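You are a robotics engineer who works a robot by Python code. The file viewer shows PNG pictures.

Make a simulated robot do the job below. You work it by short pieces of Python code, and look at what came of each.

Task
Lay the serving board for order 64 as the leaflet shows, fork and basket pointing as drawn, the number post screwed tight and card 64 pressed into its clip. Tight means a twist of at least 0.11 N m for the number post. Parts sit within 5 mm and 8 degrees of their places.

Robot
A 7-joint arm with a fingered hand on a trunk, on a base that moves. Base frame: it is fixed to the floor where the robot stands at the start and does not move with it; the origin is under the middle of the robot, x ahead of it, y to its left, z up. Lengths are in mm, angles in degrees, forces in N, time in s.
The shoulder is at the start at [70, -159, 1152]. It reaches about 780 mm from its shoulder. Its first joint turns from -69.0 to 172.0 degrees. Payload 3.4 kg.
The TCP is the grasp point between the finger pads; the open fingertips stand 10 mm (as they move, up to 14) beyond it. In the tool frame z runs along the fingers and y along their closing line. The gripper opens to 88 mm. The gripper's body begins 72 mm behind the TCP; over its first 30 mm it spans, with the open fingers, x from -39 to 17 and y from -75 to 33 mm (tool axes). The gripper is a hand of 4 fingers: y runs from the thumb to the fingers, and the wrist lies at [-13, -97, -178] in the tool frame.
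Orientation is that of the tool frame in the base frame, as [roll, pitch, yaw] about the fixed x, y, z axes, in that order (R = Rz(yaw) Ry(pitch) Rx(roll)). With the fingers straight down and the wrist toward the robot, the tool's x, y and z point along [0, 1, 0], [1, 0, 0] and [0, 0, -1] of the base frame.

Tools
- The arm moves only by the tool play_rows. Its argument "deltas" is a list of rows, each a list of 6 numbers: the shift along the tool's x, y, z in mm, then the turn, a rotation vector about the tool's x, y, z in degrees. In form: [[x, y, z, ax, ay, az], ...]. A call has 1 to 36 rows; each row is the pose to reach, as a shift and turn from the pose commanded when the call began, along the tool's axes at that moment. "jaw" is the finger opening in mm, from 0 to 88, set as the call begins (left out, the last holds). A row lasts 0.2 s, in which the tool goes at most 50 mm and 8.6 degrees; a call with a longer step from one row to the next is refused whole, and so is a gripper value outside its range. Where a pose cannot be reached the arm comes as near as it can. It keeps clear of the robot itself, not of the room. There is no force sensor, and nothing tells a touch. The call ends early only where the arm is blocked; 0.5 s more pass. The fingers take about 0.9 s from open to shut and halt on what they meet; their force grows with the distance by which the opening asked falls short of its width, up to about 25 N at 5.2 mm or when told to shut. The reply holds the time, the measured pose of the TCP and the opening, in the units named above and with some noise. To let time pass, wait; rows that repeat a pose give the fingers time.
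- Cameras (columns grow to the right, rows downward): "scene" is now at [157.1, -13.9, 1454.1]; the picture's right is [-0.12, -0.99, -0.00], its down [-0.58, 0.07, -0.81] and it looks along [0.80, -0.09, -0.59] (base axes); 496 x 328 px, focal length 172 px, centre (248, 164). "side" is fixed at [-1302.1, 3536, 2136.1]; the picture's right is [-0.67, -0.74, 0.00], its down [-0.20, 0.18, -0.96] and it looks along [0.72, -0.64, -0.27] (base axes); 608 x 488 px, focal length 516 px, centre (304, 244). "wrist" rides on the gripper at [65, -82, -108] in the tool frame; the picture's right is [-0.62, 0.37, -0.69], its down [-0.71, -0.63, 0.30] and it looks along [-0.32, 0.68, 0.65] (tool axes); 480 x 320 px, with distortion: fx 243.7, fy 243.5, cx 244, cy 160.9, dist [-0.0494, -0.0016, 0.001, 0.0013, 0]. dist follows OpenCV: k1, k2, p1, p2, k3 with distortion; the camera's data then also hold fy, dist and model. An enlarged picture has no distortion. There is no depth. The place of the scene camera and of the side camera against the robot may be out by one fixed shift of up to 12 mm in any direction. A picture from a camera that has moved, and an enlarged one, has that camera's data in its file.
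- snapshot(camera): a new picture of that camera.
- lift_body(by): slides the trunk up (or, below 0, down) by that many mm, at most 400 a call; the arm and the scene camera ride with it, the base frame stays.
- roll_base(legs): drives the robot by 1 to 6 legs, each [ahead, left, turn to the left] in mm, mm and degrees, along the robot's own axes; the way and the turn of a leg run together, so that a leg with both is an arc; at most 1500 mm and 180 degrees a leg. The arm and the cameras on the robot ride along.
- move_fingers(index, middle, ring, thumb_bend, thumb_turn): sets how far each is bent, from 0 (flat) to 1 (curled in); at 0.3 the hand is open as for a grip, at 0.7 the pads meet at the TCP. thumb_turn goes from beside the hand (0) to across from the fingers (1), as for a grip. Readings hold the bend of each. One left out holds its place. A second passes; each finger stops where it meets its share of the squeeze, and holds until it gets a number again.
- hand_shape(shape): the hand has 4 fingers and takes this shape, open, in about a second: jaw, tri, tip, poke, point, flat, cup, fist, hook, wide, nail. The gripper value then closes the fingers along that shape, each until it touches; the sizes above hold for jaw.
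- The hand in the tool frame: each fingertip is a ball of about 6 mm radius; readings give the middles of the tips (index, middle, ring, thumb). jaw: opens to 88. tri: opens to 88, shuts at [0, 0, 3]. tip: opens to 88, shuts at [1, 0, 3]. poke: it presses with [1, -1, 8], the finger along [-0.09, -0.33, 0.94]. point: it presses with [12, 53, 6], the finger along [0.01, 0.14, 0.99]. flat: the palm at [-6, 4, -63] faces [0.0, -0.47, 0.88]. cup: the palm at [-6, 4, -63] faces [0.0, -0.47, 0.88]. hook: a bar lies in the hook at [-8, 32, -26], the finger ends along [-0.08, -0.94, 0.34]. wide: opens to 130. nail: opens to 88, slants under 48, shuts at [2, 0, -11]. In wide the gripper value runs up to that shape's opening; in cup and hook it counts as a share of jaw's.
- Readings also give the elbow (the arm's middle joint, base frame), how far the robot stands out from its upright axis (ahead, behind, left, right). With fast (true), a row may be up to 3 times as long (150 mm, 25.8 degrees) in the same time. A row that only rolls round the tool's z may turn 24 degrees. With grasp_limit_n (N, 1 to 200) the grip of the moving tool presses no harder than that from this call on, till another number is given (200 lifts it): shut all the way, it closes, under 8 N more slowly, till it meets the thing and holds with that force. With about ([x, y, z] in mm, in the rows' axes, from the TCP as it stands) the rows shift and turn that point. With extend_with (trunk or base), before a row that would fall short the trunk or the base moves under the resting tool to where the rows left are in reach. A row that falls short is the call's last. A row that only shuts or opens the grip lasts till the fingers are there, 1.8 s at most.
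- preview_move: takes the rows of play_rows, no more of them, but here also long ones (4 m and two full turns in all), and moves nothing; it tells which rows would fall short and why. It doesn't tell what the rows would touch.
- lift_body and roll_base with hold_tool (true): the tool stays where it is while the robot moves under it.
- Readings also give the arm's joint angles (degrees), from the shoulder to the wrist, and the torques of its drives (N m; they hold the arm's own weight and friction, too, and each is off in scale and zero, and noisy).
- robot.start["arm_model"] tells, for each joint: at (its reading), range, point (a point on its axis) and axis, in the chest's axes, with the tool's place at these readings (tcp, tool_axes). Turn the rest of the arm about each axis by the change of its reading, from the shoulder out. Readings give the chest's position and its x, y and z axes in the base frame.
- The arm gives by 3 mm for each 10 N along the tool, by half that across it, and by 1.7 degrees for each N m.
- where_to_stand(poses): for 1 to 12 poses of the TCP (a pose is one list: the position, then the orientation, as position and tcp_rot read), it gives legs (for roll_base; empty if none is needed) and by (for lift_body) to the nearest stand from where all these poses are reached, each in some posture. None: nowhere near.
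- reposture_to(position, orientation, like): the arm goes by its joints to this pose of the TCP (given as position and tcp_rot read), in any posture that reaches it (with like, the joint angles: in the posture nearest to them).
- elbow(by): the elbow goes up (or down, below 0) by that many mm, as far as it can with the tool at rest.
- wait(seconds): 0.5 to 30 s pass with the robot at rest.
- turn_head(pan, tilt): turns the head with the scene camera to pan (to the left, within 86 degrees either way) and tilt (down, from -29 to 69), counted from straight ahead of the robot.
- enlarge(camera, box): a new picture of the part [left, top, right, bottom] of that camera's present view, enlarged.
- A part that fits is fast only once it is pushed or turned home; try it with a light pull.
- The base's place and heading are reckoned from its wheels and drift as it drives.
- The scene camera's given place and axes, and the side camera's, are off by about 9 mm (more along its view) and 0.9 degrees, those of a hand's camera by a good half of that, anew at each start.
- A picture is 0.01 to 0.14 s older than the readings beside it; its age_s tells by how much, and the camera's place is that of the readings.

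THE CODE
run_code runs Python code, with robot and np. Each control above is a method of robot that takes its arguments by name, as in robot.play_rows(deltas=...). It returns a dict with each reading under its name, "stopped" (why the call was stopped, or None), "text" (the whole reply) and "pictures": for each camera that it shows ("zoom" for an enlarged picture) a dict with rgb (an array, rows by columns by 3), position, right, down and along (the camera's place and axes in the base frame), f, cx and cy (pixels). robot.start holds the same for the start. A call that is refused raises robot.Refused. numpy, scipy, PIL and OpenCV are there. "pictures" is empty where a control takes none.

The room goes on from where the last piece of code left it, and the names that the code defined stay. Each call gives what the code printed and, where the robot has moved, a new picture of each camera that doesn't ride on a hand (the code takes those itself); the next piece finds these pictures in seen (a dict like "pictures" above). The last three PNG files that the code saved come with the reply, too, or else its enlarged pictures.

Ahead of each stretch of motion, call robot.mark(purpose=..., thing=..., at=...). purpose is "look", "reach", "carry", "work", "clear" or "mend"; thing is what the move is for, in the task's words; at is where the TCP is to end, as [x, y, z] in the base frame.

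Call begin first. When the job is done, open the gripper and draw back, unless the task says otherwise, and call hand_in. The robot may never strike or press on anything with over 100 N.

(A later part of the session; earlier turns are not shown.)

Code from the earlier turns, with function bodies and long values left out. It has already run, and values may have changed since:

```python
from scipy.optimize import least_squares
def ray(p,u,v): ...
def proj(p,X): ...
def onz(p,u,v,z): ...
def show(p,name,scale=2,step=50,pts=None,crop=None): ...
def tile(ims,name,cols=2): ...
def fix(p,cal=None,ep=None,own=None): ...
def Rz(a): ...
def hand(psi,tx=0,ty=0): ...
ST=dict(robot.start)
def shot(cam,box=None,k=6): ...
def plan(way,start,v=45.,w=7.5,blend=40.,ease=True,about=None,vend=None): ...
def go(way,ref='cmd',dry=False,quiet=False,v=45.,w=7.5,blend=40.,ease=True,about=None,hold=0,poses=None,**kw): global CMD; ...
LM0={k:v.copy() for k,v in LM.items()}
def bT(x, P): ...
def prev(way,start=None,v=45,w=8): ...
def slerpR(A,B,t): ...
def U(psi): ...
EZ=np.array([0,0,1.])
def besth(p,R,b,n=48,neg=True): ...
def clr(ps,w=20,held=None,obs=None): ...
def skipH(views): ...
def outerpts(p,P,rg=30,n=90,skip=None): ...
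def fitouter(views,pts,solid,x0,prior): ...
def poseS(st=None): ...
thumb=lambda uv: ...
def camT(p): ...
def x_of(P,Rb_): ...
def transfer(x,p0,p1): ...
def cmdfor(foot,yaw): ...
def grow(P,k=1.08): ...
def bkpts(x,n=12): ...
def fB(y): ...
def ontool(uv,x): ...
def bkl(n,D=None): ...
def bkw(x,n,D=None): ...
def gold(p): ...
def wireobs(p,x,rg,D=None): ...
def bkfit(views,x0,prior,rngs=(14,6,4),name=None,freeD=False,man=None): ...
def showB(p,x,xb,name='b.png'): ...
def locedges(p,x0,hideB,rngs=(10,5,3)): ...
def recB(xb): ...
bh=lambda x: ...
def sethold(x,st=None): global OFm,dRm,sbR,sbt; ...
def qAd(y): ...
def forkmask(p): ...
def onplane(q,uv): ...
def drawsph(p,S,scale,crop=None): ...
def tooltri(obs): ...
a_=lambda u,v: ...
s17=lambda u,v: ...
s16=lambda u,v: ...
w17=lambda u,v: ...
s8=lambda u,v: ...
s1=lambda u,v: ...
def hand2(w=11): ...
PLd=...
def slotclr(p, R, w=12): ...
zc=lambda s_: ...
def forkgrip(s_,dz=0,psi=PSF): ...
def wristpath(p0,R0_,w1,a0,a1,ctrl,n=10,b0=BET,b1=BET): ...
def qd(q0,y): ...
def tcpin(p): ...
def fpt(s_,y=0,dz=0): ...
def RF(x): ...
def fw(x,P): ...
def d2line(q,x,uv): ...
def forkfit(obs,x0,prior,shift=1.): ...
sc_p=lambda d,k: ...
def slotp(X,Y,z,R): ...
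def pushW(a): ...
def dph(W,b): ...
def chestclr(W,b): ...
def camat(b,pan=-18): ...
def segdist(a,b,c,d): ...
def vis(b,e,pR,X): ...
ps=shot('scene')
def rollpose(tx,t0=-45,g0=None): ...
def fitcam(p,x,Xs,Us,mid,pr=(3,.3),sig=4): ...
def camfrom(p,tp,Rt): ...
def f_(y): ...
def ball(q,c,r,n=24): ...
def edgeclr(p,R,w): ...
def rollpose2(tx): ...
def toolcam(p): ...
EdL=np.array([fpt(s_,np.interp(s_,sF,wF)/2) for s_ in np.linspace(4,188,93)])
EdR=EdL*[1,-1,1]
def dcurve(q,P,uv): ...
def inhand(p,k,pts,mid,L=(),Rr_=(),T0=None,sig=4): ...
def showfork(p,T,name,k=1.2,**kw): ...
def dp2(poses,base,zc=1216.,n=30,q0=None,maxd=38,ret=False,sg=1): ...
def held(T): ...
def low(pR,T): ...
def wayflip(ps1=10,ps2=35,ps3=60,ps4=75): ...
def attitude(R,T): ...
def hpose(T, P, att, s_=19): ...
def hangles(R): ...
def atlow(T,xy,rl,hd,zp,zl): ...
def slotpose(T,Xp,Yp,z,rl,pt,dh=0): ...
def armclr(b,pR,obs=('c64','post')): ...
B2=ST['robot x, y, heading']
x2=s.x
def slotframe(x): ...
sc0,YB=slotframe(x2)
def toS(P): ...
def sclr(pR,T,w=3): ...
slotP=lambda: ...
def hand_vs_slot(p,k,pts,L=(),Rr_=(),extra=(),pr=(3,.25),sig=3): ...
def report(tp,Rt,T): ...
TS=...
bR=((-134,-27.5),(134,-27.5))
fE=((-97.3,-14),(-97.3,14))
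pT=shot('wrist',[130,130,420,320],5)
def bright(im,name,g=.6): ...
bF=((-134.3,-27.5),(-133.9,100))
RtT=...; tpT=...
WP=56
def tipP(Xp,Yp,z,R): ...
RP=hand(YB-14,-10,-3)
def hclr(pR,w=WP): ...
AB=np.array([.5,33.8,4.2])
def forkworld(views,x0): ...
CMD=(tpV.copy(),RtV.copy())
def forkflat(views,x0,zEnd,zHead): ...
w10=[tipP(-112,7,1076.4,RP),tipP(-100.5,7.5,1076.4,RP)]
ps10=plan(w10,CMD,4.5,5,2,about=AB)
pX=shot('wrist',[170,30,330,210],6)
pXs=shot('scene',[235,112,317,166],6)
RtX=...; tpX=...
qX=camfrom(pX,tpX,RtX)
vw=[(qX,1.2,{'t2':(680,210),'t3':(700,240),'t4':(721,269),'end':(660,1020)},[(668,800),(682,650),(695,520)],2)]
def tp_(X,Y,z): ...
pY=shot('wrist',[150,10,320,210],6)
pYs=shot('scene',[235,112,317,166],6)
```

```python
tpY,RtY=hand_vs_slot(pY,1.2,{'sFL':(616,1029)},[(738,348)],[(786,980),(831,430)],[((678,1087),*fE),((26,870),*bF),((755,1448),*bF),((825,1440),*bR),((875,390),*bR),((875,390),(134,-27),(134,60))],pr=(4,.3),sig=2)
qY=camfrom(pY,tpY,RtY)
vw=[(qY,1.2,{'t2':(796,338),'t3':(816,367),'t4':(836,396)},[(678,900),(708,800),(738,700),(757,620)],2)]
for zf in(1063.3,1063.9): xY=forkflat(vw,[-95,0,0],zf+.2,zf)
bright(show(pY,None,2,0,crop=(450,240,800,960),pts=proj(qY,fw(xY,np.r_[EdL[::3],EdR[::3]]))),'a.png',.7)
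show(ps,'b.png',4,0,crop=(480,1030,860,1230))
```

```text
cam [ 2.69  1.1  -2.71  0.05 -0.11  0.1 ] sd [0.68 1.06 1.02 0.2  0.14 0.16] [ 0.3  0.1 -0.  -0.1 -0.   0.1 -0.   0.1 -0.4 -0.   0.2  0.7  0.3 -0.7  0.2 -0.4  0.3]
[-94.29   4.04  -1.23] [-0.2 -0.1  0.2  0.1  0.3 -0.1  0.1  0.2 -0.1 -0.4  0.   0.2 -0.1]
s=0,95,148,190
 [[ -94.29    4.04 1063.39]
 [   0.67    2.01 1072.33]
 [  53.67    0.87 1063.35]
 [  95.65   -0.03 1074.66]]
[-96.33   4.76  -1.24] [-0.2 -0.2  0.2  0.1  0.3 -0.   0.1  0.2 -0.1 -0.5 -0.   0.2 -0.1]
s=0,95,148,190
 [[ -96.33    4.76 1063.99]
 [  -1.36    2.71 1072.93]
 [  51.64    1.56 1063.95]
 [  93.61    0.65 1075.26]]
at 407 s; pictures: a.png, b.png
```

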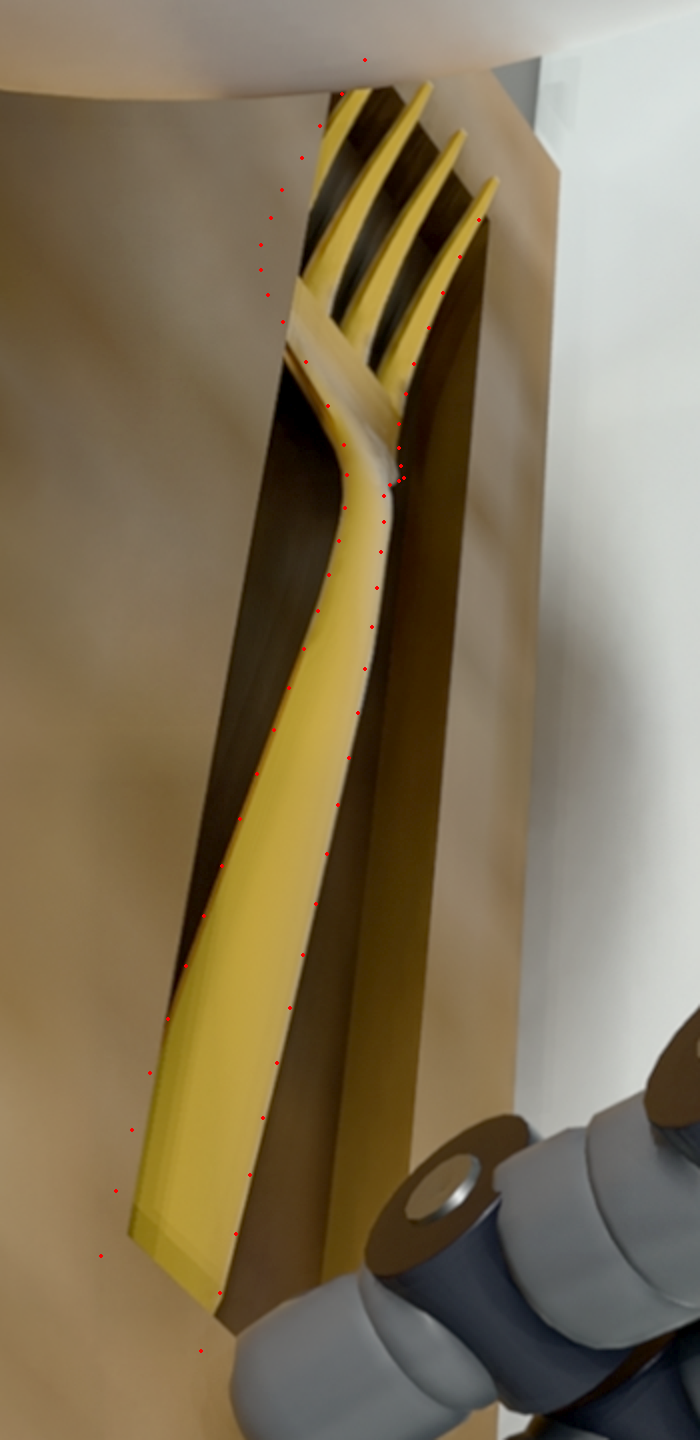

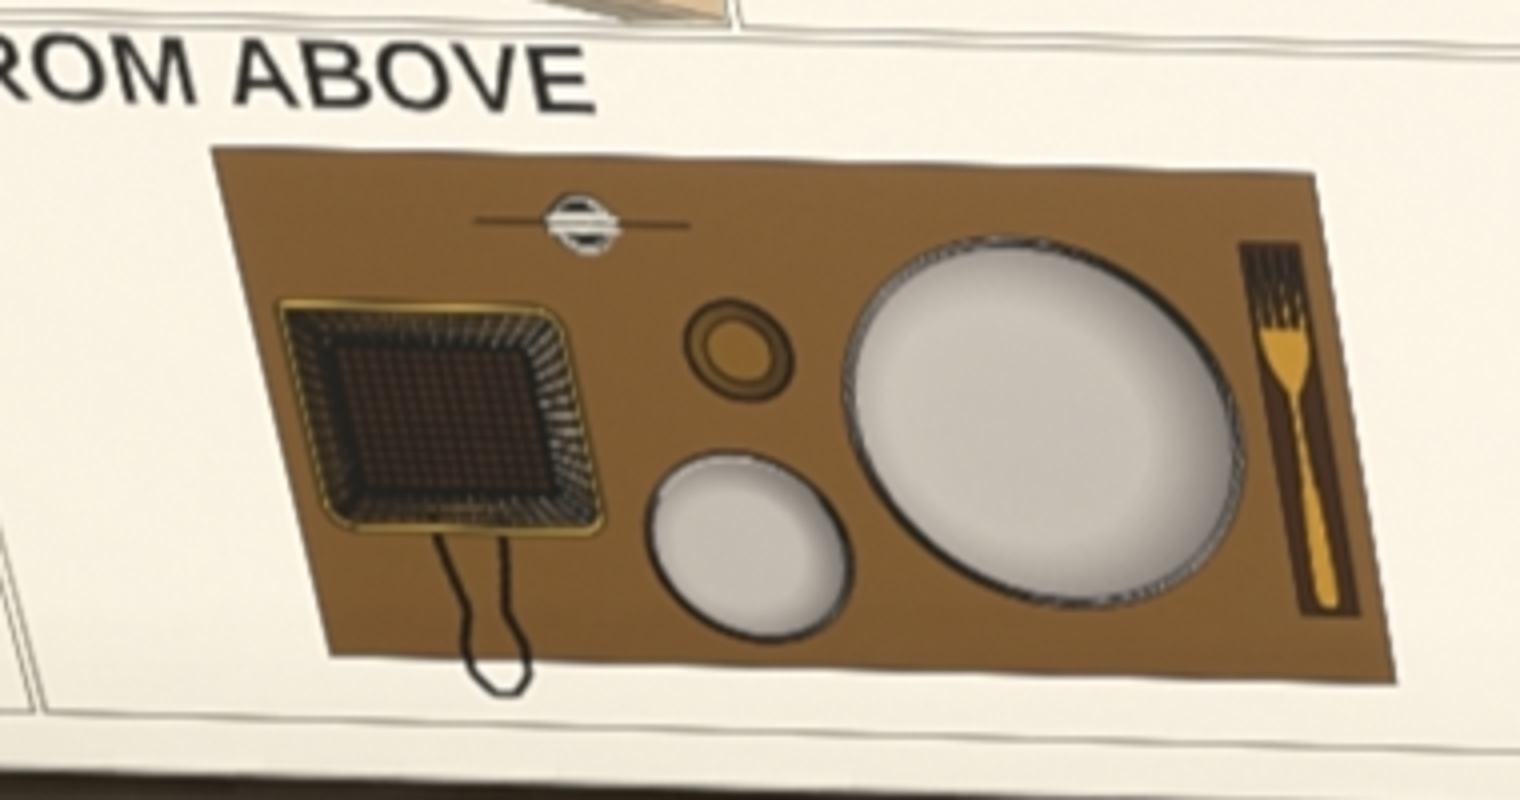

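```python
im=show(pY,None,5,20,crop=(490,700,700,920)); bright(im,'a.png',.6)
def onY(q,u,v,Y):
    o,d=ray(q,u,v); o=toS(o)[0]; d=d@Rz(YB); return o+d*(Y-o[1])/d[1]
print('wall foot',[onY(qY,450+u/2,240+v/2,-14.15) for u,v in[(324,1250),(348,1000),(378,700)]])
qs=fix(pYs); obS={'sFL':(50+648/6,60+604/6),'bFR':(50+1121/6,60+537/6)}; d_=np.mean([bT(x2,LM0[n])[0]-onz(qs,u,v,1070.75) for n,(u,v) in obS.items()],0); print('scene shift',d_); qs['position']=qs['position']+d_
print('wall foot (scene)',[onY(qs,50+u/6,60+v/6,-14.15) for u,v in[(727,524),(500,431),(300,350)]])
print('handle right edge (scene)',[toS(onz(qs,50+u/6,60+v/6,z))[0] for (u,v),z in[((680,574),1064.5),((560,507),1066),((400,427),1068.5)]])
print('handle right edge (wrist)',[toS(onz(qY,450+u/2,240+v/2,z))[0] for (u,v),z in[((217,1312),1064.7),((233,1250),1065.2),((262,1120),1066.5)]])
```

```text
wall foot [array([ -70.22,  -14.15, 1062.85]), array([ -39.33,  -14.15, 1062.46]), array([   6.16,  -14.15, 1062.05])]
scene shift [ 0.14  0.07 -0.  ]
wall foot (scene) [array([ -91.35,  -14.15, 1062.43]), array([ -60.56,  -14.15, 1062.93]), array([ -32.57,  -14.15, 1063.25])]
handle right edge (scene) [array([ -93.16,   -0.45, 1064.5 ]), array([ -76.29,   -1.77, 1066.  ]), array([ -54.66,   -1.48, 1068.5 ])]
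handle right edge (wrist) [array([ -88.49,   -1.3 , 1064.7 ]), array([ -82.23,   -1.53, 1065.2 ]), array([ -69.01,   -1.36, 1066.5 ])]
at 407 s; pictures: a.png
```

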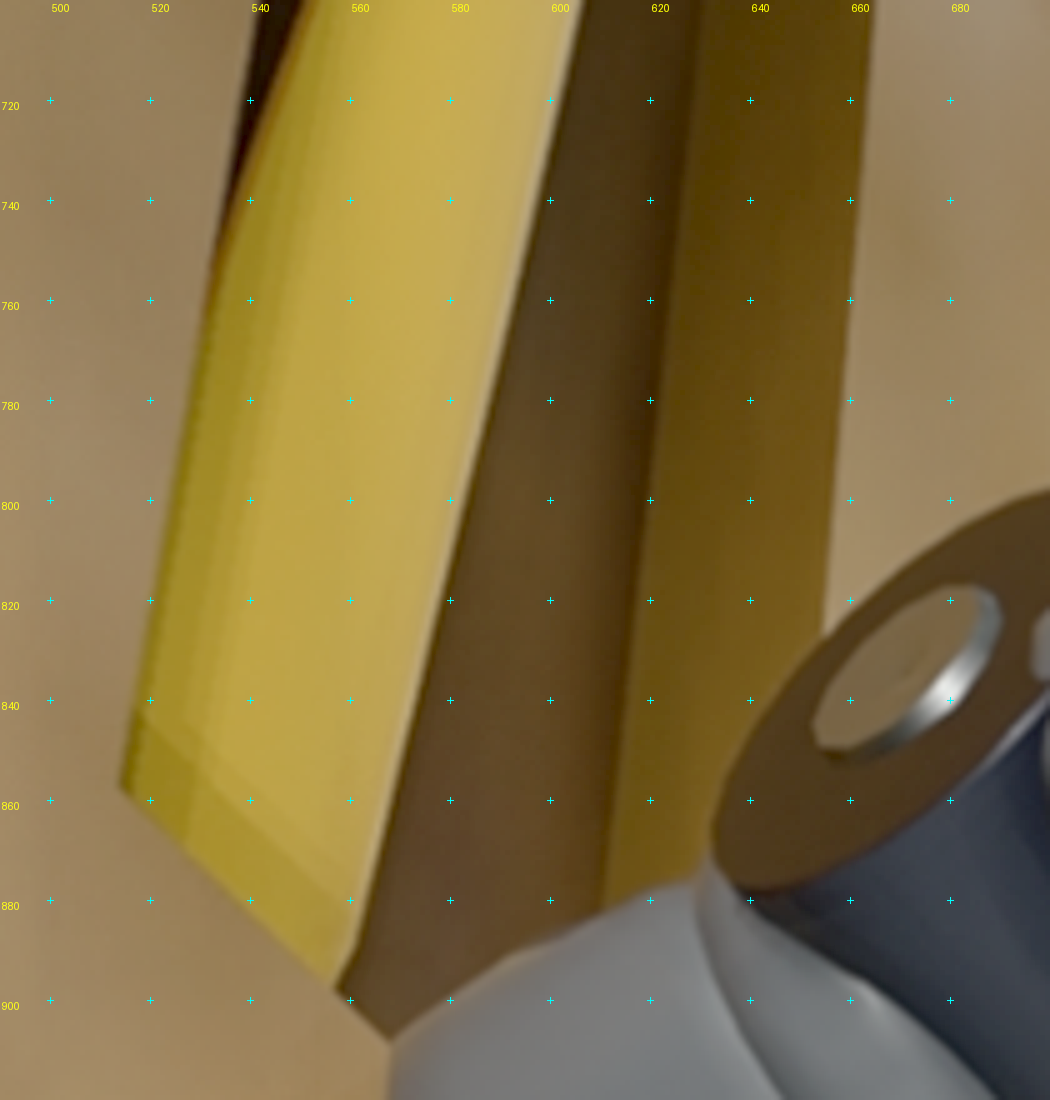

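```python
CMD=(tpY.copy(),RtY.copy()); TI=np.array([8.0,33.9,3.8]); RN=hand(YB-10,-10,-28)
def ti(X,Y,z,R=RN): p,R=tipP(X,Y,z,R); return p-R@TI,R
print(toS(CMD[0]+CMD[1]@TI))
for pR in(ti(-85,4.6,1083),ti(-85,4.6,1070.2),ti(-85,-.3,1070.2)):
    print(sclr(pR,TS,WP)[:2],toS(np.array(ST['fingertips'])@pR[1].T+pR[0]).round(1).tolist(),round(besth(*pR,B2)[0]))
ps11=plan([tipP(-98,9,1090,slerpR(CMD[1],RN,.65)),tipP(-85,4.6,1083,RN)],CMD,10,6,6,about=TI); print(len(ps11),np.array([sclr(pR,TS,WP)[:3] for pR in ps11]).min(0),clr(ps11,WP,obs=['small','bask','c64']))
r=go(None,poses=ps11,dry=True); assert 'every row is in reach' in r['text']
```

```text
[[-119.3    14.36 1087.37]]
[27, 28] [[-85.0, 4.7, 1083.0], [-87.1, -7.7, 1090.1], [-132.9, 7.6, 1134.9], [-153.5, 4.2, 1076.8]] 58
[29, 28] [[-85.0, 4.7, 1070.2], [-87.1, -7.7, 1077.3], [-132.9, 7.6, 1122.1], [-153.5, 4.2, 1064.0]] 56
[32, 23] [[-85.0, -0.2, 1070.2], [-87.1, -12.6, 1077.3], [-132.9, 2.7, 1122.1], [-153.5, -0.7, 1064.0]] 57
6 [27.  25.   6.9] {'small': (123, 5), 'bask': (249, 5), 'c64': (323, 5)}
6 rows; every row is in reach
fingertips at the last pose, as now bent (base frame): [[474.0, -735.0, 1084.0], [470.0, -747.0, 1092.0], [427.0, -724.0, 1136.0], [406.0, -724.0, 1078.0]]
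at 407 s; pictures: scene, side
```

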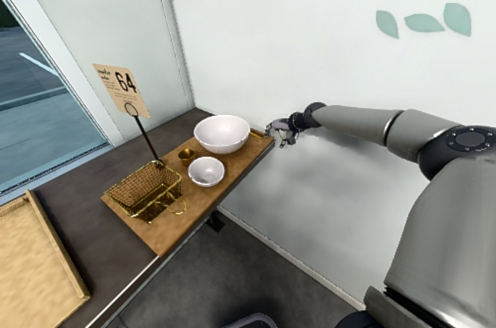

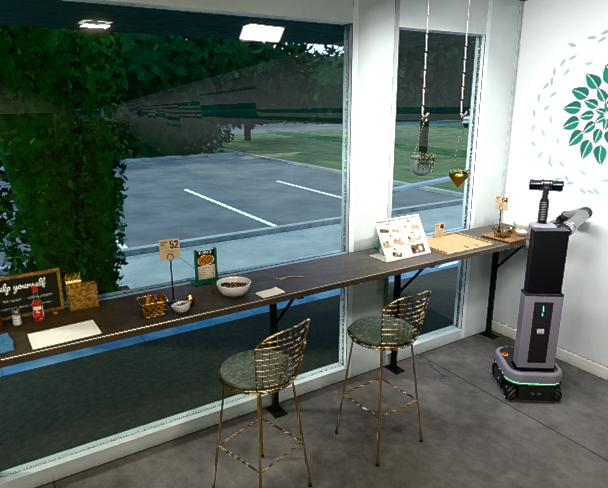

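```python
robot.mark(purpose='reach',thing='fork',at=[float(v) for v in ps11[-1][0]])
go(None,poses=ps11)
pZ=shot('wrist',[150,10,320,210],6)
bright(show(pZ,None,1.2,100,pts=proj(camfrom(pZ,*CMD),slotP())),'a.png',.7)
pZs=shot('scene',[235,112,317,166],6); show(pZs,'b.png',6,20,crop=(50,60,270,200))
```

```text
{'time': 408.7, 'position': [439.3, -730.7, 1085.1], 'tcp_rot': [170.3, 27.8, 71.0], 'width': 56.6, 'bend': [0.44, 0.45, 0.95, 0.45, 0.99], 'fingertips': [[8.1, 33.9, 3.7], [-6.4, 34.0, 3.4], [-21.1, -5.6, -47.1], [0.1, -34.4, 3.2]], 'joint angles': [137.3, 30.1, 8.2, 84.9, -50.3, -3.5, -18.8], 'joint torques': [8.64, -5.64, 3.46, -3.55, 0.09, 0.39, 0.05], 'elbow': [160.1, -446.5, 1376.0], 'chest position': [201.2, -59.3, 1216.5], 'robot x, y, heading': [201.2, -56.2, -47.0]}
meas-cmd [-4.27 -1.33  0.24] [ 0.28  0.19 -0.02]
at 409 s; pictures: scene, side, a.png, b.png
```

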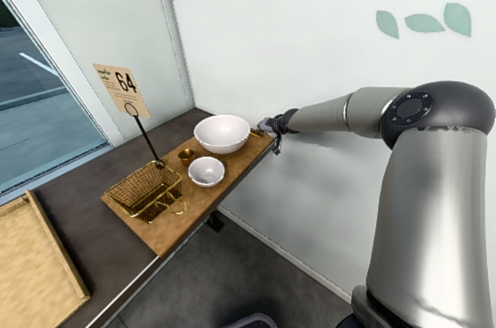

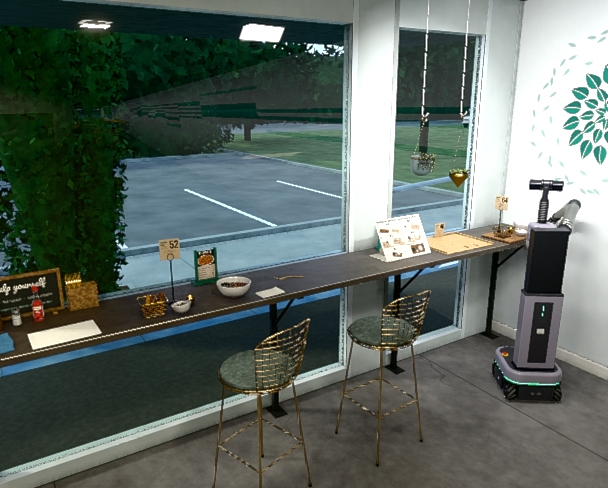

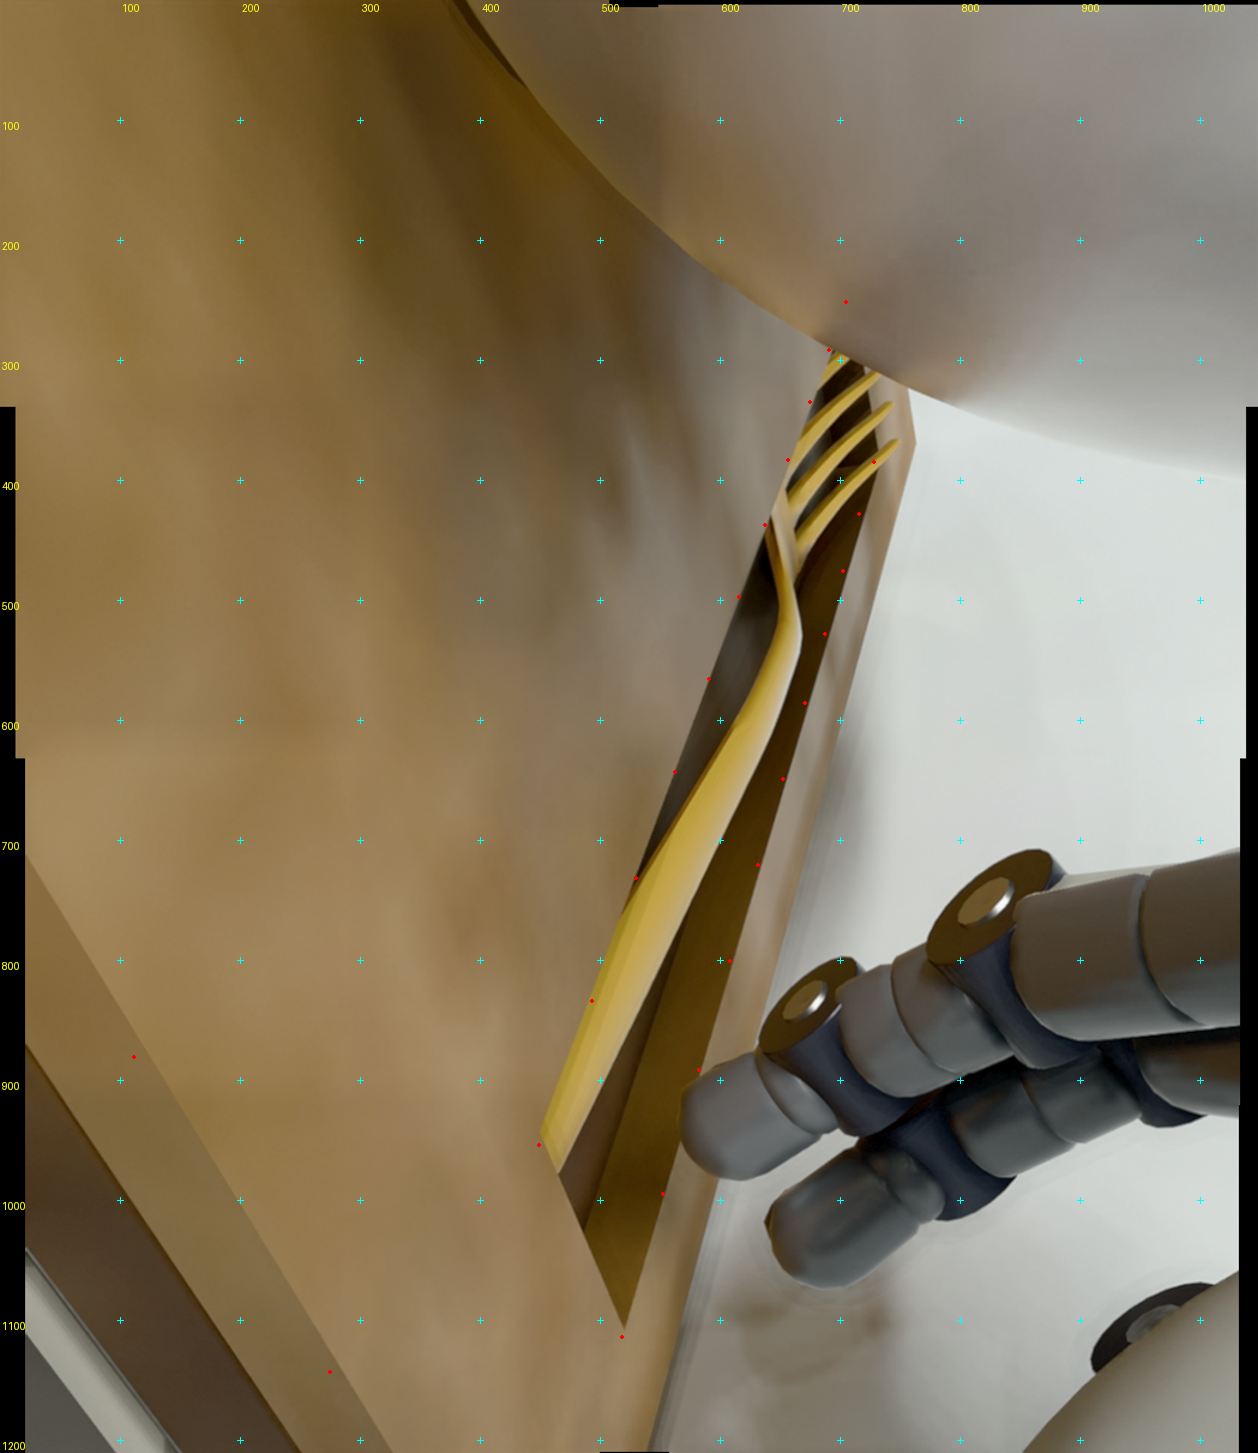

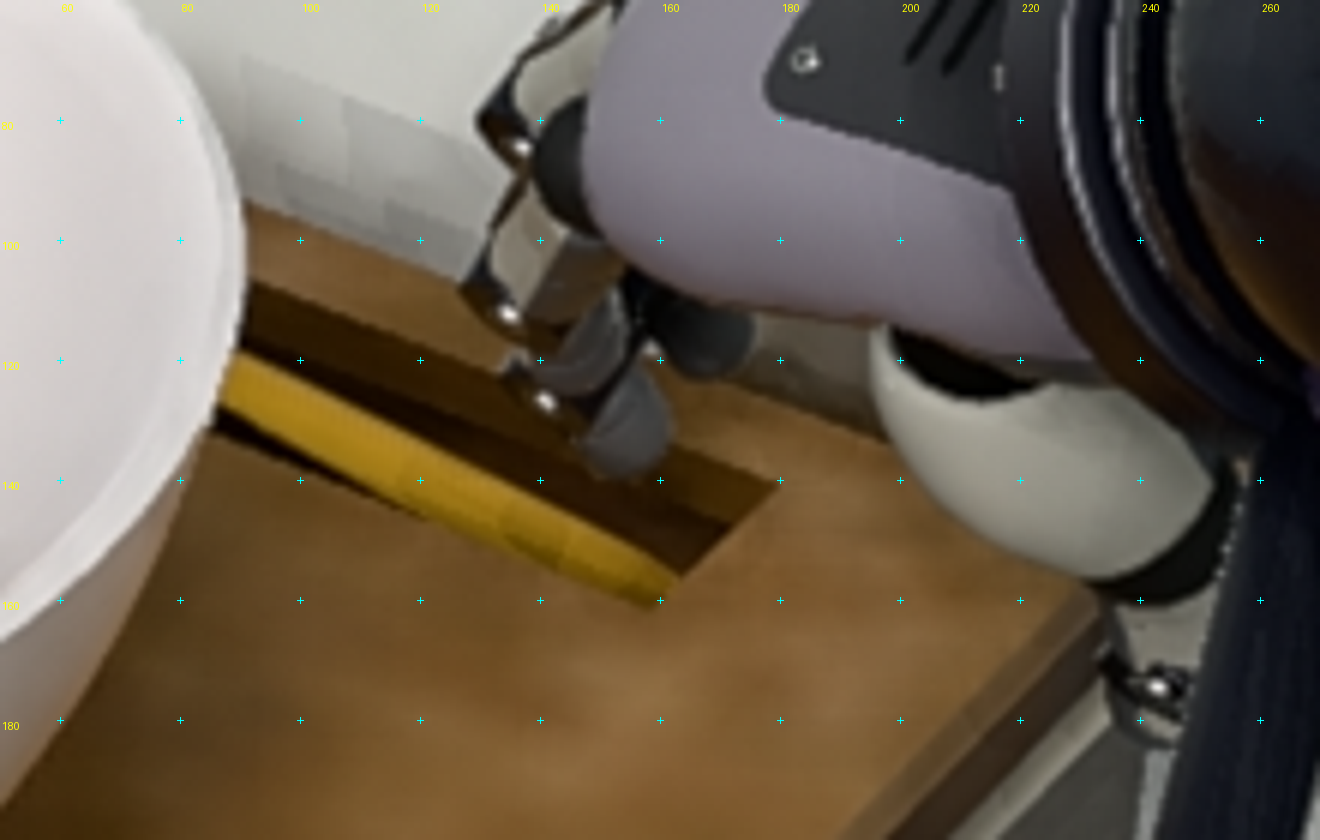

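```python
tpZ,RtZ=hand_vs_slot(pZ,1.2,{'sFL':(540,1133),'sFR':(624,1330)},[(830,355)],[(868,495)],[((26,857),*bF),((392,1448),*bF),((648,1448),*bR),((916,443),*bR),((916,443),(134,-27),(134,60))],pr=(4,.3),sig=2)
qZ=camfrom(pZ,tpZ,RtZ); print('index by model',toS(tpZ+RtZ@TI),'cmd',toS(CMD[0]+CMD[1]@TI))
qs=fix(pZs); obS={'sFL':(50+648/6,60+606/6),'sFR':(50+781/6,60+486/6)}; d_=np.mean([bT(x2,LM0[n])[0]-onz(qs,u,v,1070.75) for n,(u,v) in obS.items()],0); qs['position']=qs['position']+d_
s=least_squares(lambda X:np.r_[(proj(qZ,X)[0]-np.array([735,1124])/1.2)/3,(proj(qs,X)[0]-[50+625/6,60+432/6])/.7],tpZ+RtZ@TI); print('visual ball',toS(s.x),s.fun.round(1),np.sqrt(np.diag(np.linalg.inv(s.jac.T@s.jac))))
```

```text
cam [ 2.31  1.25 -1.07  0.06 -0.02  0.09] sd [0.61 1.04 0.83 0.2  0.11 0.18] [ 0.3  0.2  0.4 -0.5  0.2  0.3  0.  -0.4 -0.3 -0.4 -0.2  0.6  0.3 -0.3  0.2 -0.1  0.3]
index by model [[ -86.3     4.62 1083.12]] cmd [[ -85.     4.6 1083. ]]
visual ball [[ -87.46    4.92 1085.  ]] [ 0.  0. -0.  0.] [0.73 1.15 0.63]
at 409 s; pictures: none, as the robot has not moved
```

```python
p0=CMD[0].copy(); R_c=CMD[1]; ex,ey=U(YB),U(YB+90)
dn=lambda x,y,z:(p0+x*ex+y*ey+z*EZ,R_c)
seq=[dn(1,0,-4),dn(2,0,-9),dn(2,0,-12.8),dn(2,0,-14.5),dn(2,-1.6,-14.5),dn(2,-3.4,-14.5),dn(2,-4.9,-14.5),dn(2,-4.9,-12),dn(1,-4.5,-6),dn(-4,-3,2),dn(-10,-2,6)]
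robot.mark(purpose='work',thing='fork',at=[float(v) for v in seq[6][0]])
go(None,poses=seq)
pZ2=shot('wrist',[150,10,320,210],6)
bright(show(pZ2,None,1.2,100),'a.png',.7)
pZ2s=shot('scene',[235,112,317,166],6); show(pZ2s,'b.png',6,20,crop=(50,60,270,200))
```

```text
{'time': 411.4, 'position': [430.1, -731.4, 1091.9], 'tcp_rot': [170.3, 27.8, 71.0], 'width': 56.5, 'bend': [0.44, 0.45, 0.95, 0.44, 0.99], 'fingertips': [[8.1, 33.9, 3.7], [-6.4, 34.0, 3.4], [-21.1, -5.6, -47.1], [0.1, -34.4, 3.2]], 'joint angles': [139.2, 31.9, 8.0, 86.1, -50.8, -4.4, -19.8], 'joint torques': [9.11, -4.79, 3.5, -3.06, 0.0, 0.37, -0.03], 'elbow': [150.0, -447.1, 1379.5], 'chest position': [201.1, -59.1, 1216.5], 'robot x, y, heading': [201.2, -56.2, -47.0]}
meas-cmd [-3.28 -1.64  1.04] [ 0.28  0.19 -0.02]
at 411 s; pictures: scene, side, a.png, b.png
```

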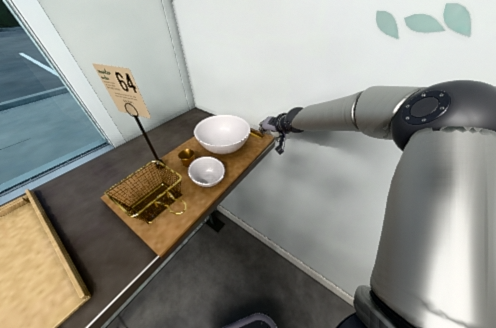

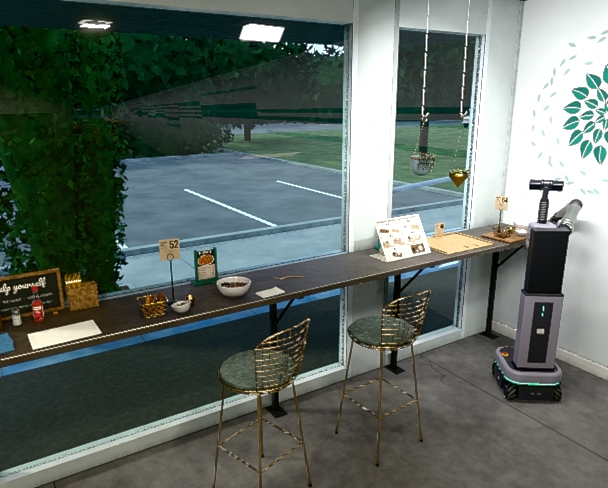

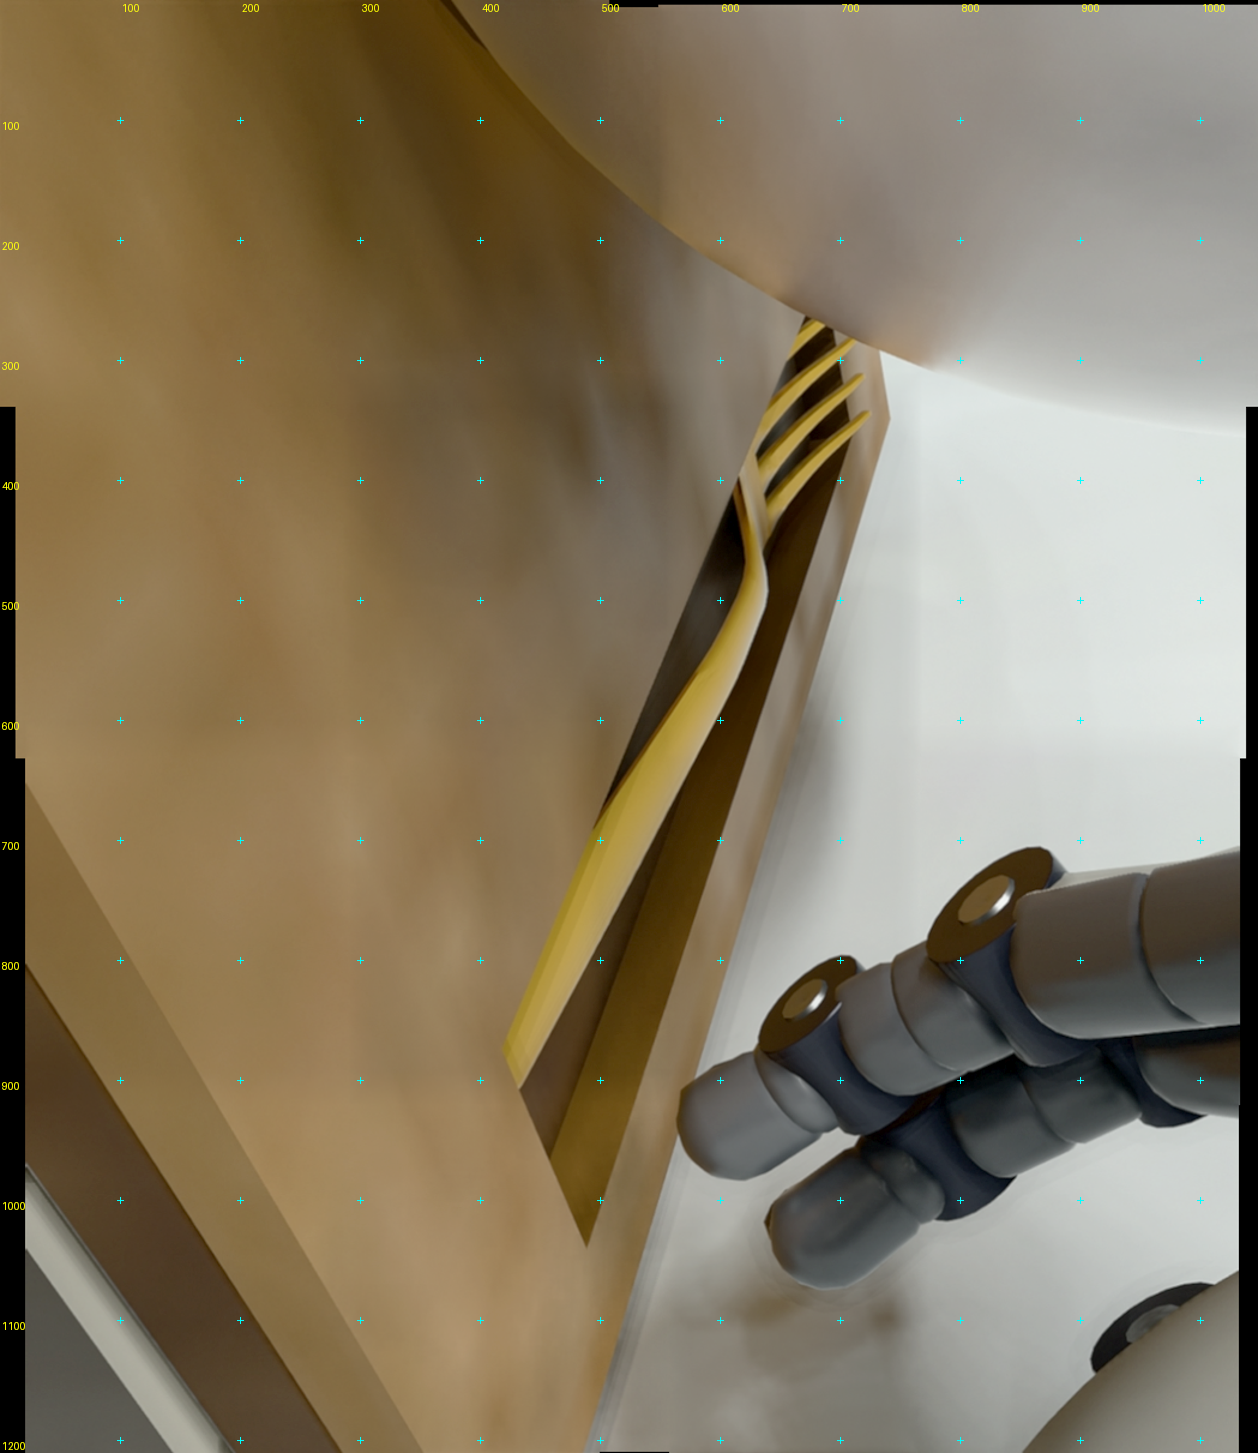

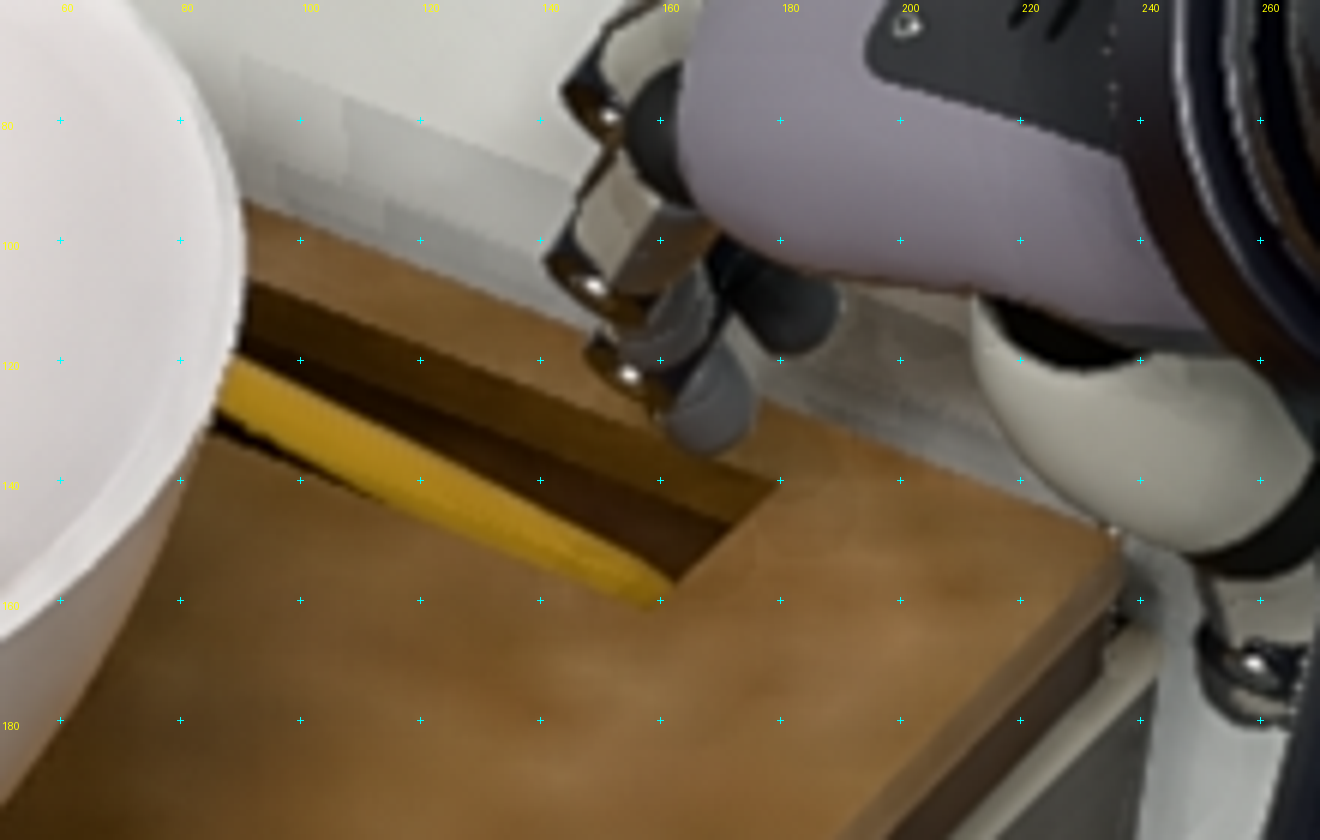

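```python
tpZ2,RtZ2=hand_vs_slot(pZ2,1.2,{'sFL':(503,1048),'sFR':(586,1247)},[(805,319)],[(845,445)],[((26,785),*bF),((423,1448),*bF),((585,1448),*bR),((890,418),*bR),((890,418),(134,-27),(134,60))],pr=(4,.3),sig=2)
qZ2=camfrom(pZ2,tpZ2,RtZ2); print('index by model',toS(tpZ2+RtZ2@TI),'cmd',toS(CMD[0]+CMD[1]@TI))
print('before',[toS(onz(qZ,u/1.2,v/1.2,z))[0] for (u,v),z in[((558,1172),1065.),((600,1088),1066.3)]])
print('after',[toS(onz(qZ2,u/1.2,v/1.2,z))[0] for (u,v),z in[((519,1089),1065.),((565,1003),1066.3)]])
tile([show(p,None,8,0,crop=(110,120,200,175)) for p in(pYs,pZs,pZ2s)],'a.png',2)
```

```text
cam [ 2.03  0.68 -0.83  0.03 -0.1  -0.03] sd [0.64 1.03 0.83 0.2  0.12 0.18] [-0.4  0.4  0.5 -0.5 -0.5  0.9  0.2 -0.3 -0.1 -0.2 -0.   0.5  0.2 -0.2  0.1 -0.3 -0.1]
index by model [[ -95.91    2.08 1089.36]] cmd [[ -95.     2.6 1089. ]]
before [array([ -87.89,   -0.88, 1065.  ]), array([ -75.61,   -1.07, 1066.3 ])]
after [array([ -88.07,    0.15, 1065.  ]), array([ -74.33,   -0.13, 1066.3 ])]
at 411 s; pictures: a.png
```

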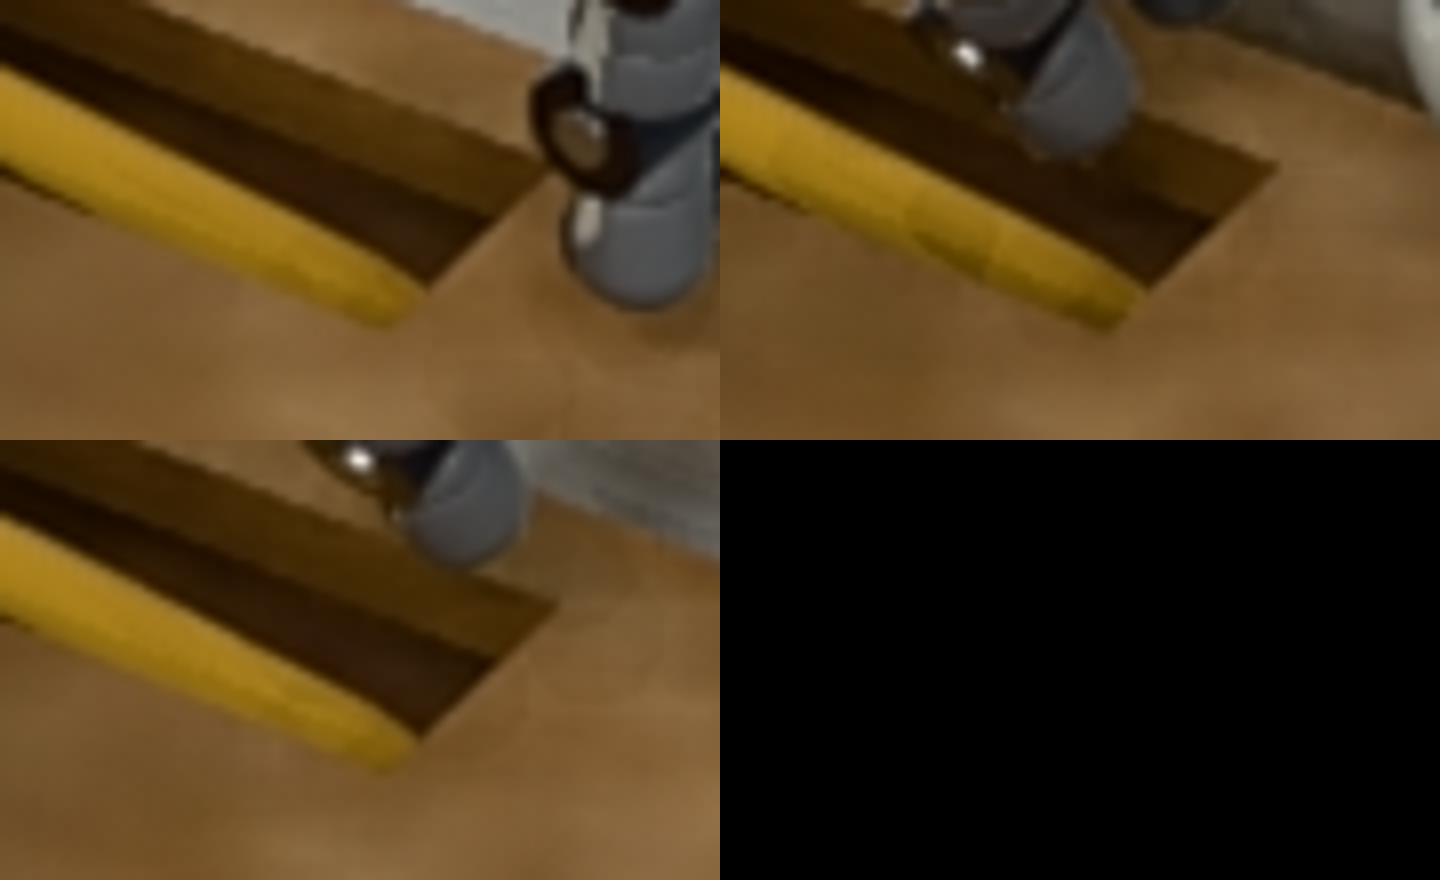

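```python
CMD=(tpZ2.copy(),RtZ2.copy()); AB=np.array([.8,33.9,3.7])
def sclr2(pR,w=WP):
    S=hand2(w); P=toS(S[:,:3]@pR[1].T+pR[0]); rz=np.c_[np.linalg.norm(P[:,:2]-[.4,126.2],axis=1),P[:,2]-1062.7]
    b=np.linalg.norm(rz[:,None]-(PLd-[1.5,0])[None],axis=2).min(1)-1.5-S[:,3]; wl=P[:,1]+44.5+.017*P[:,0]-S[:,3]
    return round(b.min(),1),S[b.argmin(),:3].round().tolist(),round(wl.min(),1),S[wl.argmin(),:3].round().tolist()
def ab(X,Y,z,R): p,R=tipP(X,Y,z,R); return p-R@AB,R
for dps in(-6,-10,-14):
  for tx in(0,3):
    for ty in(0,-3):
        R=hand(YB+dps,tx,ty); a,b=ab(-22,3.7,1075.3,R),ab(-22,-1,1075.3,R)
        print(dps,tx,ty,'bowl',sclr2(a)[:2],'wall',sclr2(b)[2:],'thumb',toS(np.array(ST['fingertips'])[3]@R.T+a[0])[0].round(1),round(besth(*a,B2)[0]))
pwall=shot('scene',[225,100,307,154],6)
q=qZ2; print('board right edge to wall foot: see picture'); bright(show(pT,None,2.5,0,crop=(380,350,640,620),pts=proj(camfrom(pT,tpT,RtT),np.array([np.r_[(sc0+x_*U(YB)+y_*U(YB+90))[:2],1049.5] for x_ in(-133,-120) for y_ in(-35,-40,-45,-50)]))),'a.png',.8)
```

```text
-6 0 0 bowl (np.float64(13.4), [7.0, 27.0, -65.0]) wall (np.float64(3.5), [-38.0, -54.0, -120.0]) thumb [ -90.    10.1 1075.8] -1
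-6 0 -3 bowl (np.float64(9.9), [7.0, 27.0, -65.0]) wall (np.float64(10.0), [-38.0, -54.0, -120.0]) thumb [ -90.    10.2 1075.8] 17
-6 3 0 bowl (np.float64(13.0), [7.0, 27.0, -65.0]) wall (np.float64(2.9), [-38.0, -54.0, -120.0]) thumb [ -89.9   10.1 1079.4] -1
-6 3 -3 bowl (np.float64(9.4), [7.0, 27.0, -65.0]) wall (np.float64(9.7), [-38.0, -54.0, -120.0]) thumb [ -89.9   10.3 1079.4] -1
-10 0 0 bowl (np.float64(12.9), [7.0, 27.0, -65.0]) wall (np.float64(8.5), [-24.0, 19.0, -70.0]) thumb [ -89.4   14.9 1075.8] 18
-10 0 -3 bowl (np.float64(9.3), [7.0, 27.0, -65.0]) wall (np.float64(12.3), [-24.0, 19.0, -70.0]) thumb [ -89.4   14.9 1075.8] 28
-10 3 0 bowl (np.float64(12.7), [7.0, 27.0, -65.0]) wall (np.float64(7.9), [-24.0, 19.0, -70.0]) thumb [ -89.3   14.9 1079.4] -1
-10 3 -3 bowl (np.float64(9.1), [7.0, 27.0, -65.0]) wall (np.float64(11.7), [-24.0, 19.0, -70.0]) thumb [ -89.2   15.1 1079.4] -1
-14 0 0 bowl (np.float64(12.4), [7.0, 27.0, -65.0]) wall (np.float64(9.8), [-24.0, 19.0, -70.0]) thumb [ -88.4   19.5 1075.8] 29
-14 0 -3 bowl (np.float64(8.8), [7.0, 27.0, -65.0]) wall (np.float64(13.6), [-24.0, 19.0, -70.0]) thumb [ -88.4   19.6 1075.8] 34
-14 3 0 bowl (np.float64(12.5), [7.0, 27.0, -65.0]) wall (np.float64(8.9), [-24.0, 19.0, -70.0]) thumb [ -88.3   19.5 1079.4] -1
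-14 3 -3 bowl (np.float64(8.9), [7.0, 27.0, -65.0]) wall (np.float64(12.8), [-24.0, 19.0, -70.0]) thumb [ -88.3   19.7 1079.4] 25
board right edge to wall foot: see picture
at 411 s; pictures: a.png
```

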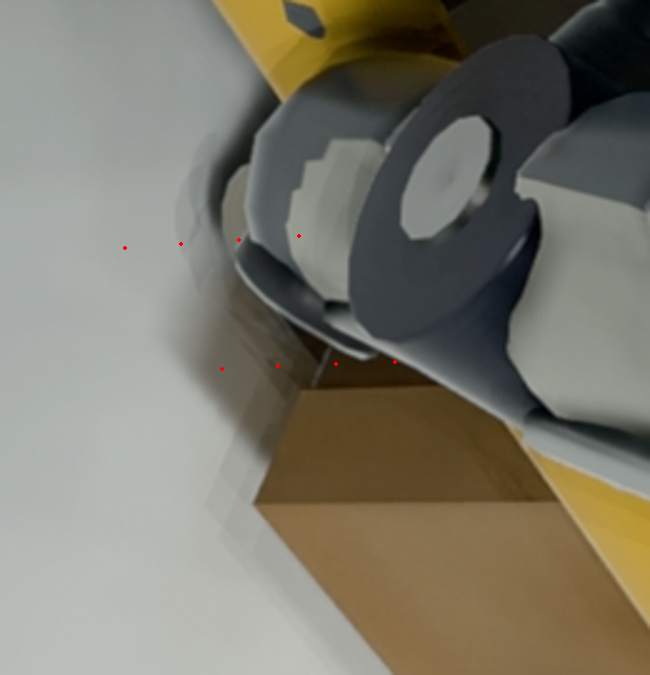

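```python
RV=hand(YB-14,2,-2)
ps12=plan([tipP(-84,5,1091,slerpR(CMD[1],RV,.7)),tipP(-62,4.5,1089,RV),tipP(-24,4,1084,RV)],CMD,11,6,6,about=AB)
print(len(ps12),[(sclr2(pR)[0],sclr2(pR)[2],sclr(pR,TS,WP)[2]) for pR in ps12])
r=go(None,poses=ps12,dry=True); assert 'every row is in reach' in r['text']
prev(ps12[::2]+[ab(-24,4,1075.3,RV),ab(-24,-1,1075.3,RV)])
robot.mark(purpose='mend',thing='fork',at=[float(v) for v in ps12[-1][0]])
go(None,poses=ps12)
pa=shot('wrist',[150,30,330,260],5); bright(show(pa,None,1.2,100,pts=proj(camfrom(pa,*CMD),slotP())),'a.png',.7)
pas=shot('scene',[225,100,307,154],6); show(pas,'b.png',3,50)
```

```text
11 [(np.float64(36.1), np.float64(26.4), np.float64(13.3)), (np.float64(33.9), np.float64(28.6), np.float64(13.3)), (np.float64(32.2), np.float64(28.8), np.float64(13.4)), (np.float64(30.6), np.float64(28.0), np.float64(13.5)), (np.float64(27.7), np.float64(23.6), np.float64(13.2)), (np.float64(24.8), np.float64(19.0), np.float64(12.7)), (np.float64(21.6), np.float64(16.7), np.float64(11.8)), (np.float64(17.8), np.float64(16.7), np.float64(10.5)), (np.float64(14.3), np.float64(16.7), np.float64(9.2)), (np.float64(11.5), np.float64(16.7), np.float64(7.9)), (np.float64(10.8), np.float64(16.7), np.float64(7.4))]
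11 rows; every row is in reach
fingertips at the last pose, as now bent (base frame): [[538.0, -738.0, 1085.0], [532.0, -752.0, 1086.0], [493.0, -748.0, 1138.0], [472.0, -718.0, 1088.0]]
5 every row is in reach
fingertips at the last pose, as now bent (base frame): [[538.0, -743.0, 1076.0], [532.0, -757.0, 1077.0], [492.0, -753.0, 1129.0], [471.0, -723.0, 1079.0]]
{'time': 414.1, 'position': [504.9, -732.4, 1090.2], 'tcp_rot': [-178.1, 2.1, 66.7], 'width': 56.5, 'bend': [0.44, 0.45, 0.95, 0.44, 0.99], 'fingertips': [[8.1, 33.9, 3.7], [-6.4, 34.0, 3.4], [-21.1, -5.6, -47.1], [0.1, -34.4, 3.2]], 'joint angles': [109.9, 23.8, 38.1, 34.3, -28.2, -51.5, -31.6], 'joint torques': [11.03, -2.44, 3.31, -3.2, 0.29, 0.23, -0.07], 'elbow': [235.7, -468.8, 1286.8], 'chest position': [201.6, -59.5, 1216.5], 'robot x, y, heading': [201.2, -56.2, -47.0]}
meas-cmd [-2.32 -1.92  1.29] [-0.13 -0.05 -0.18]
at 414 s; pictures: scene, side, a.png, b.png
```

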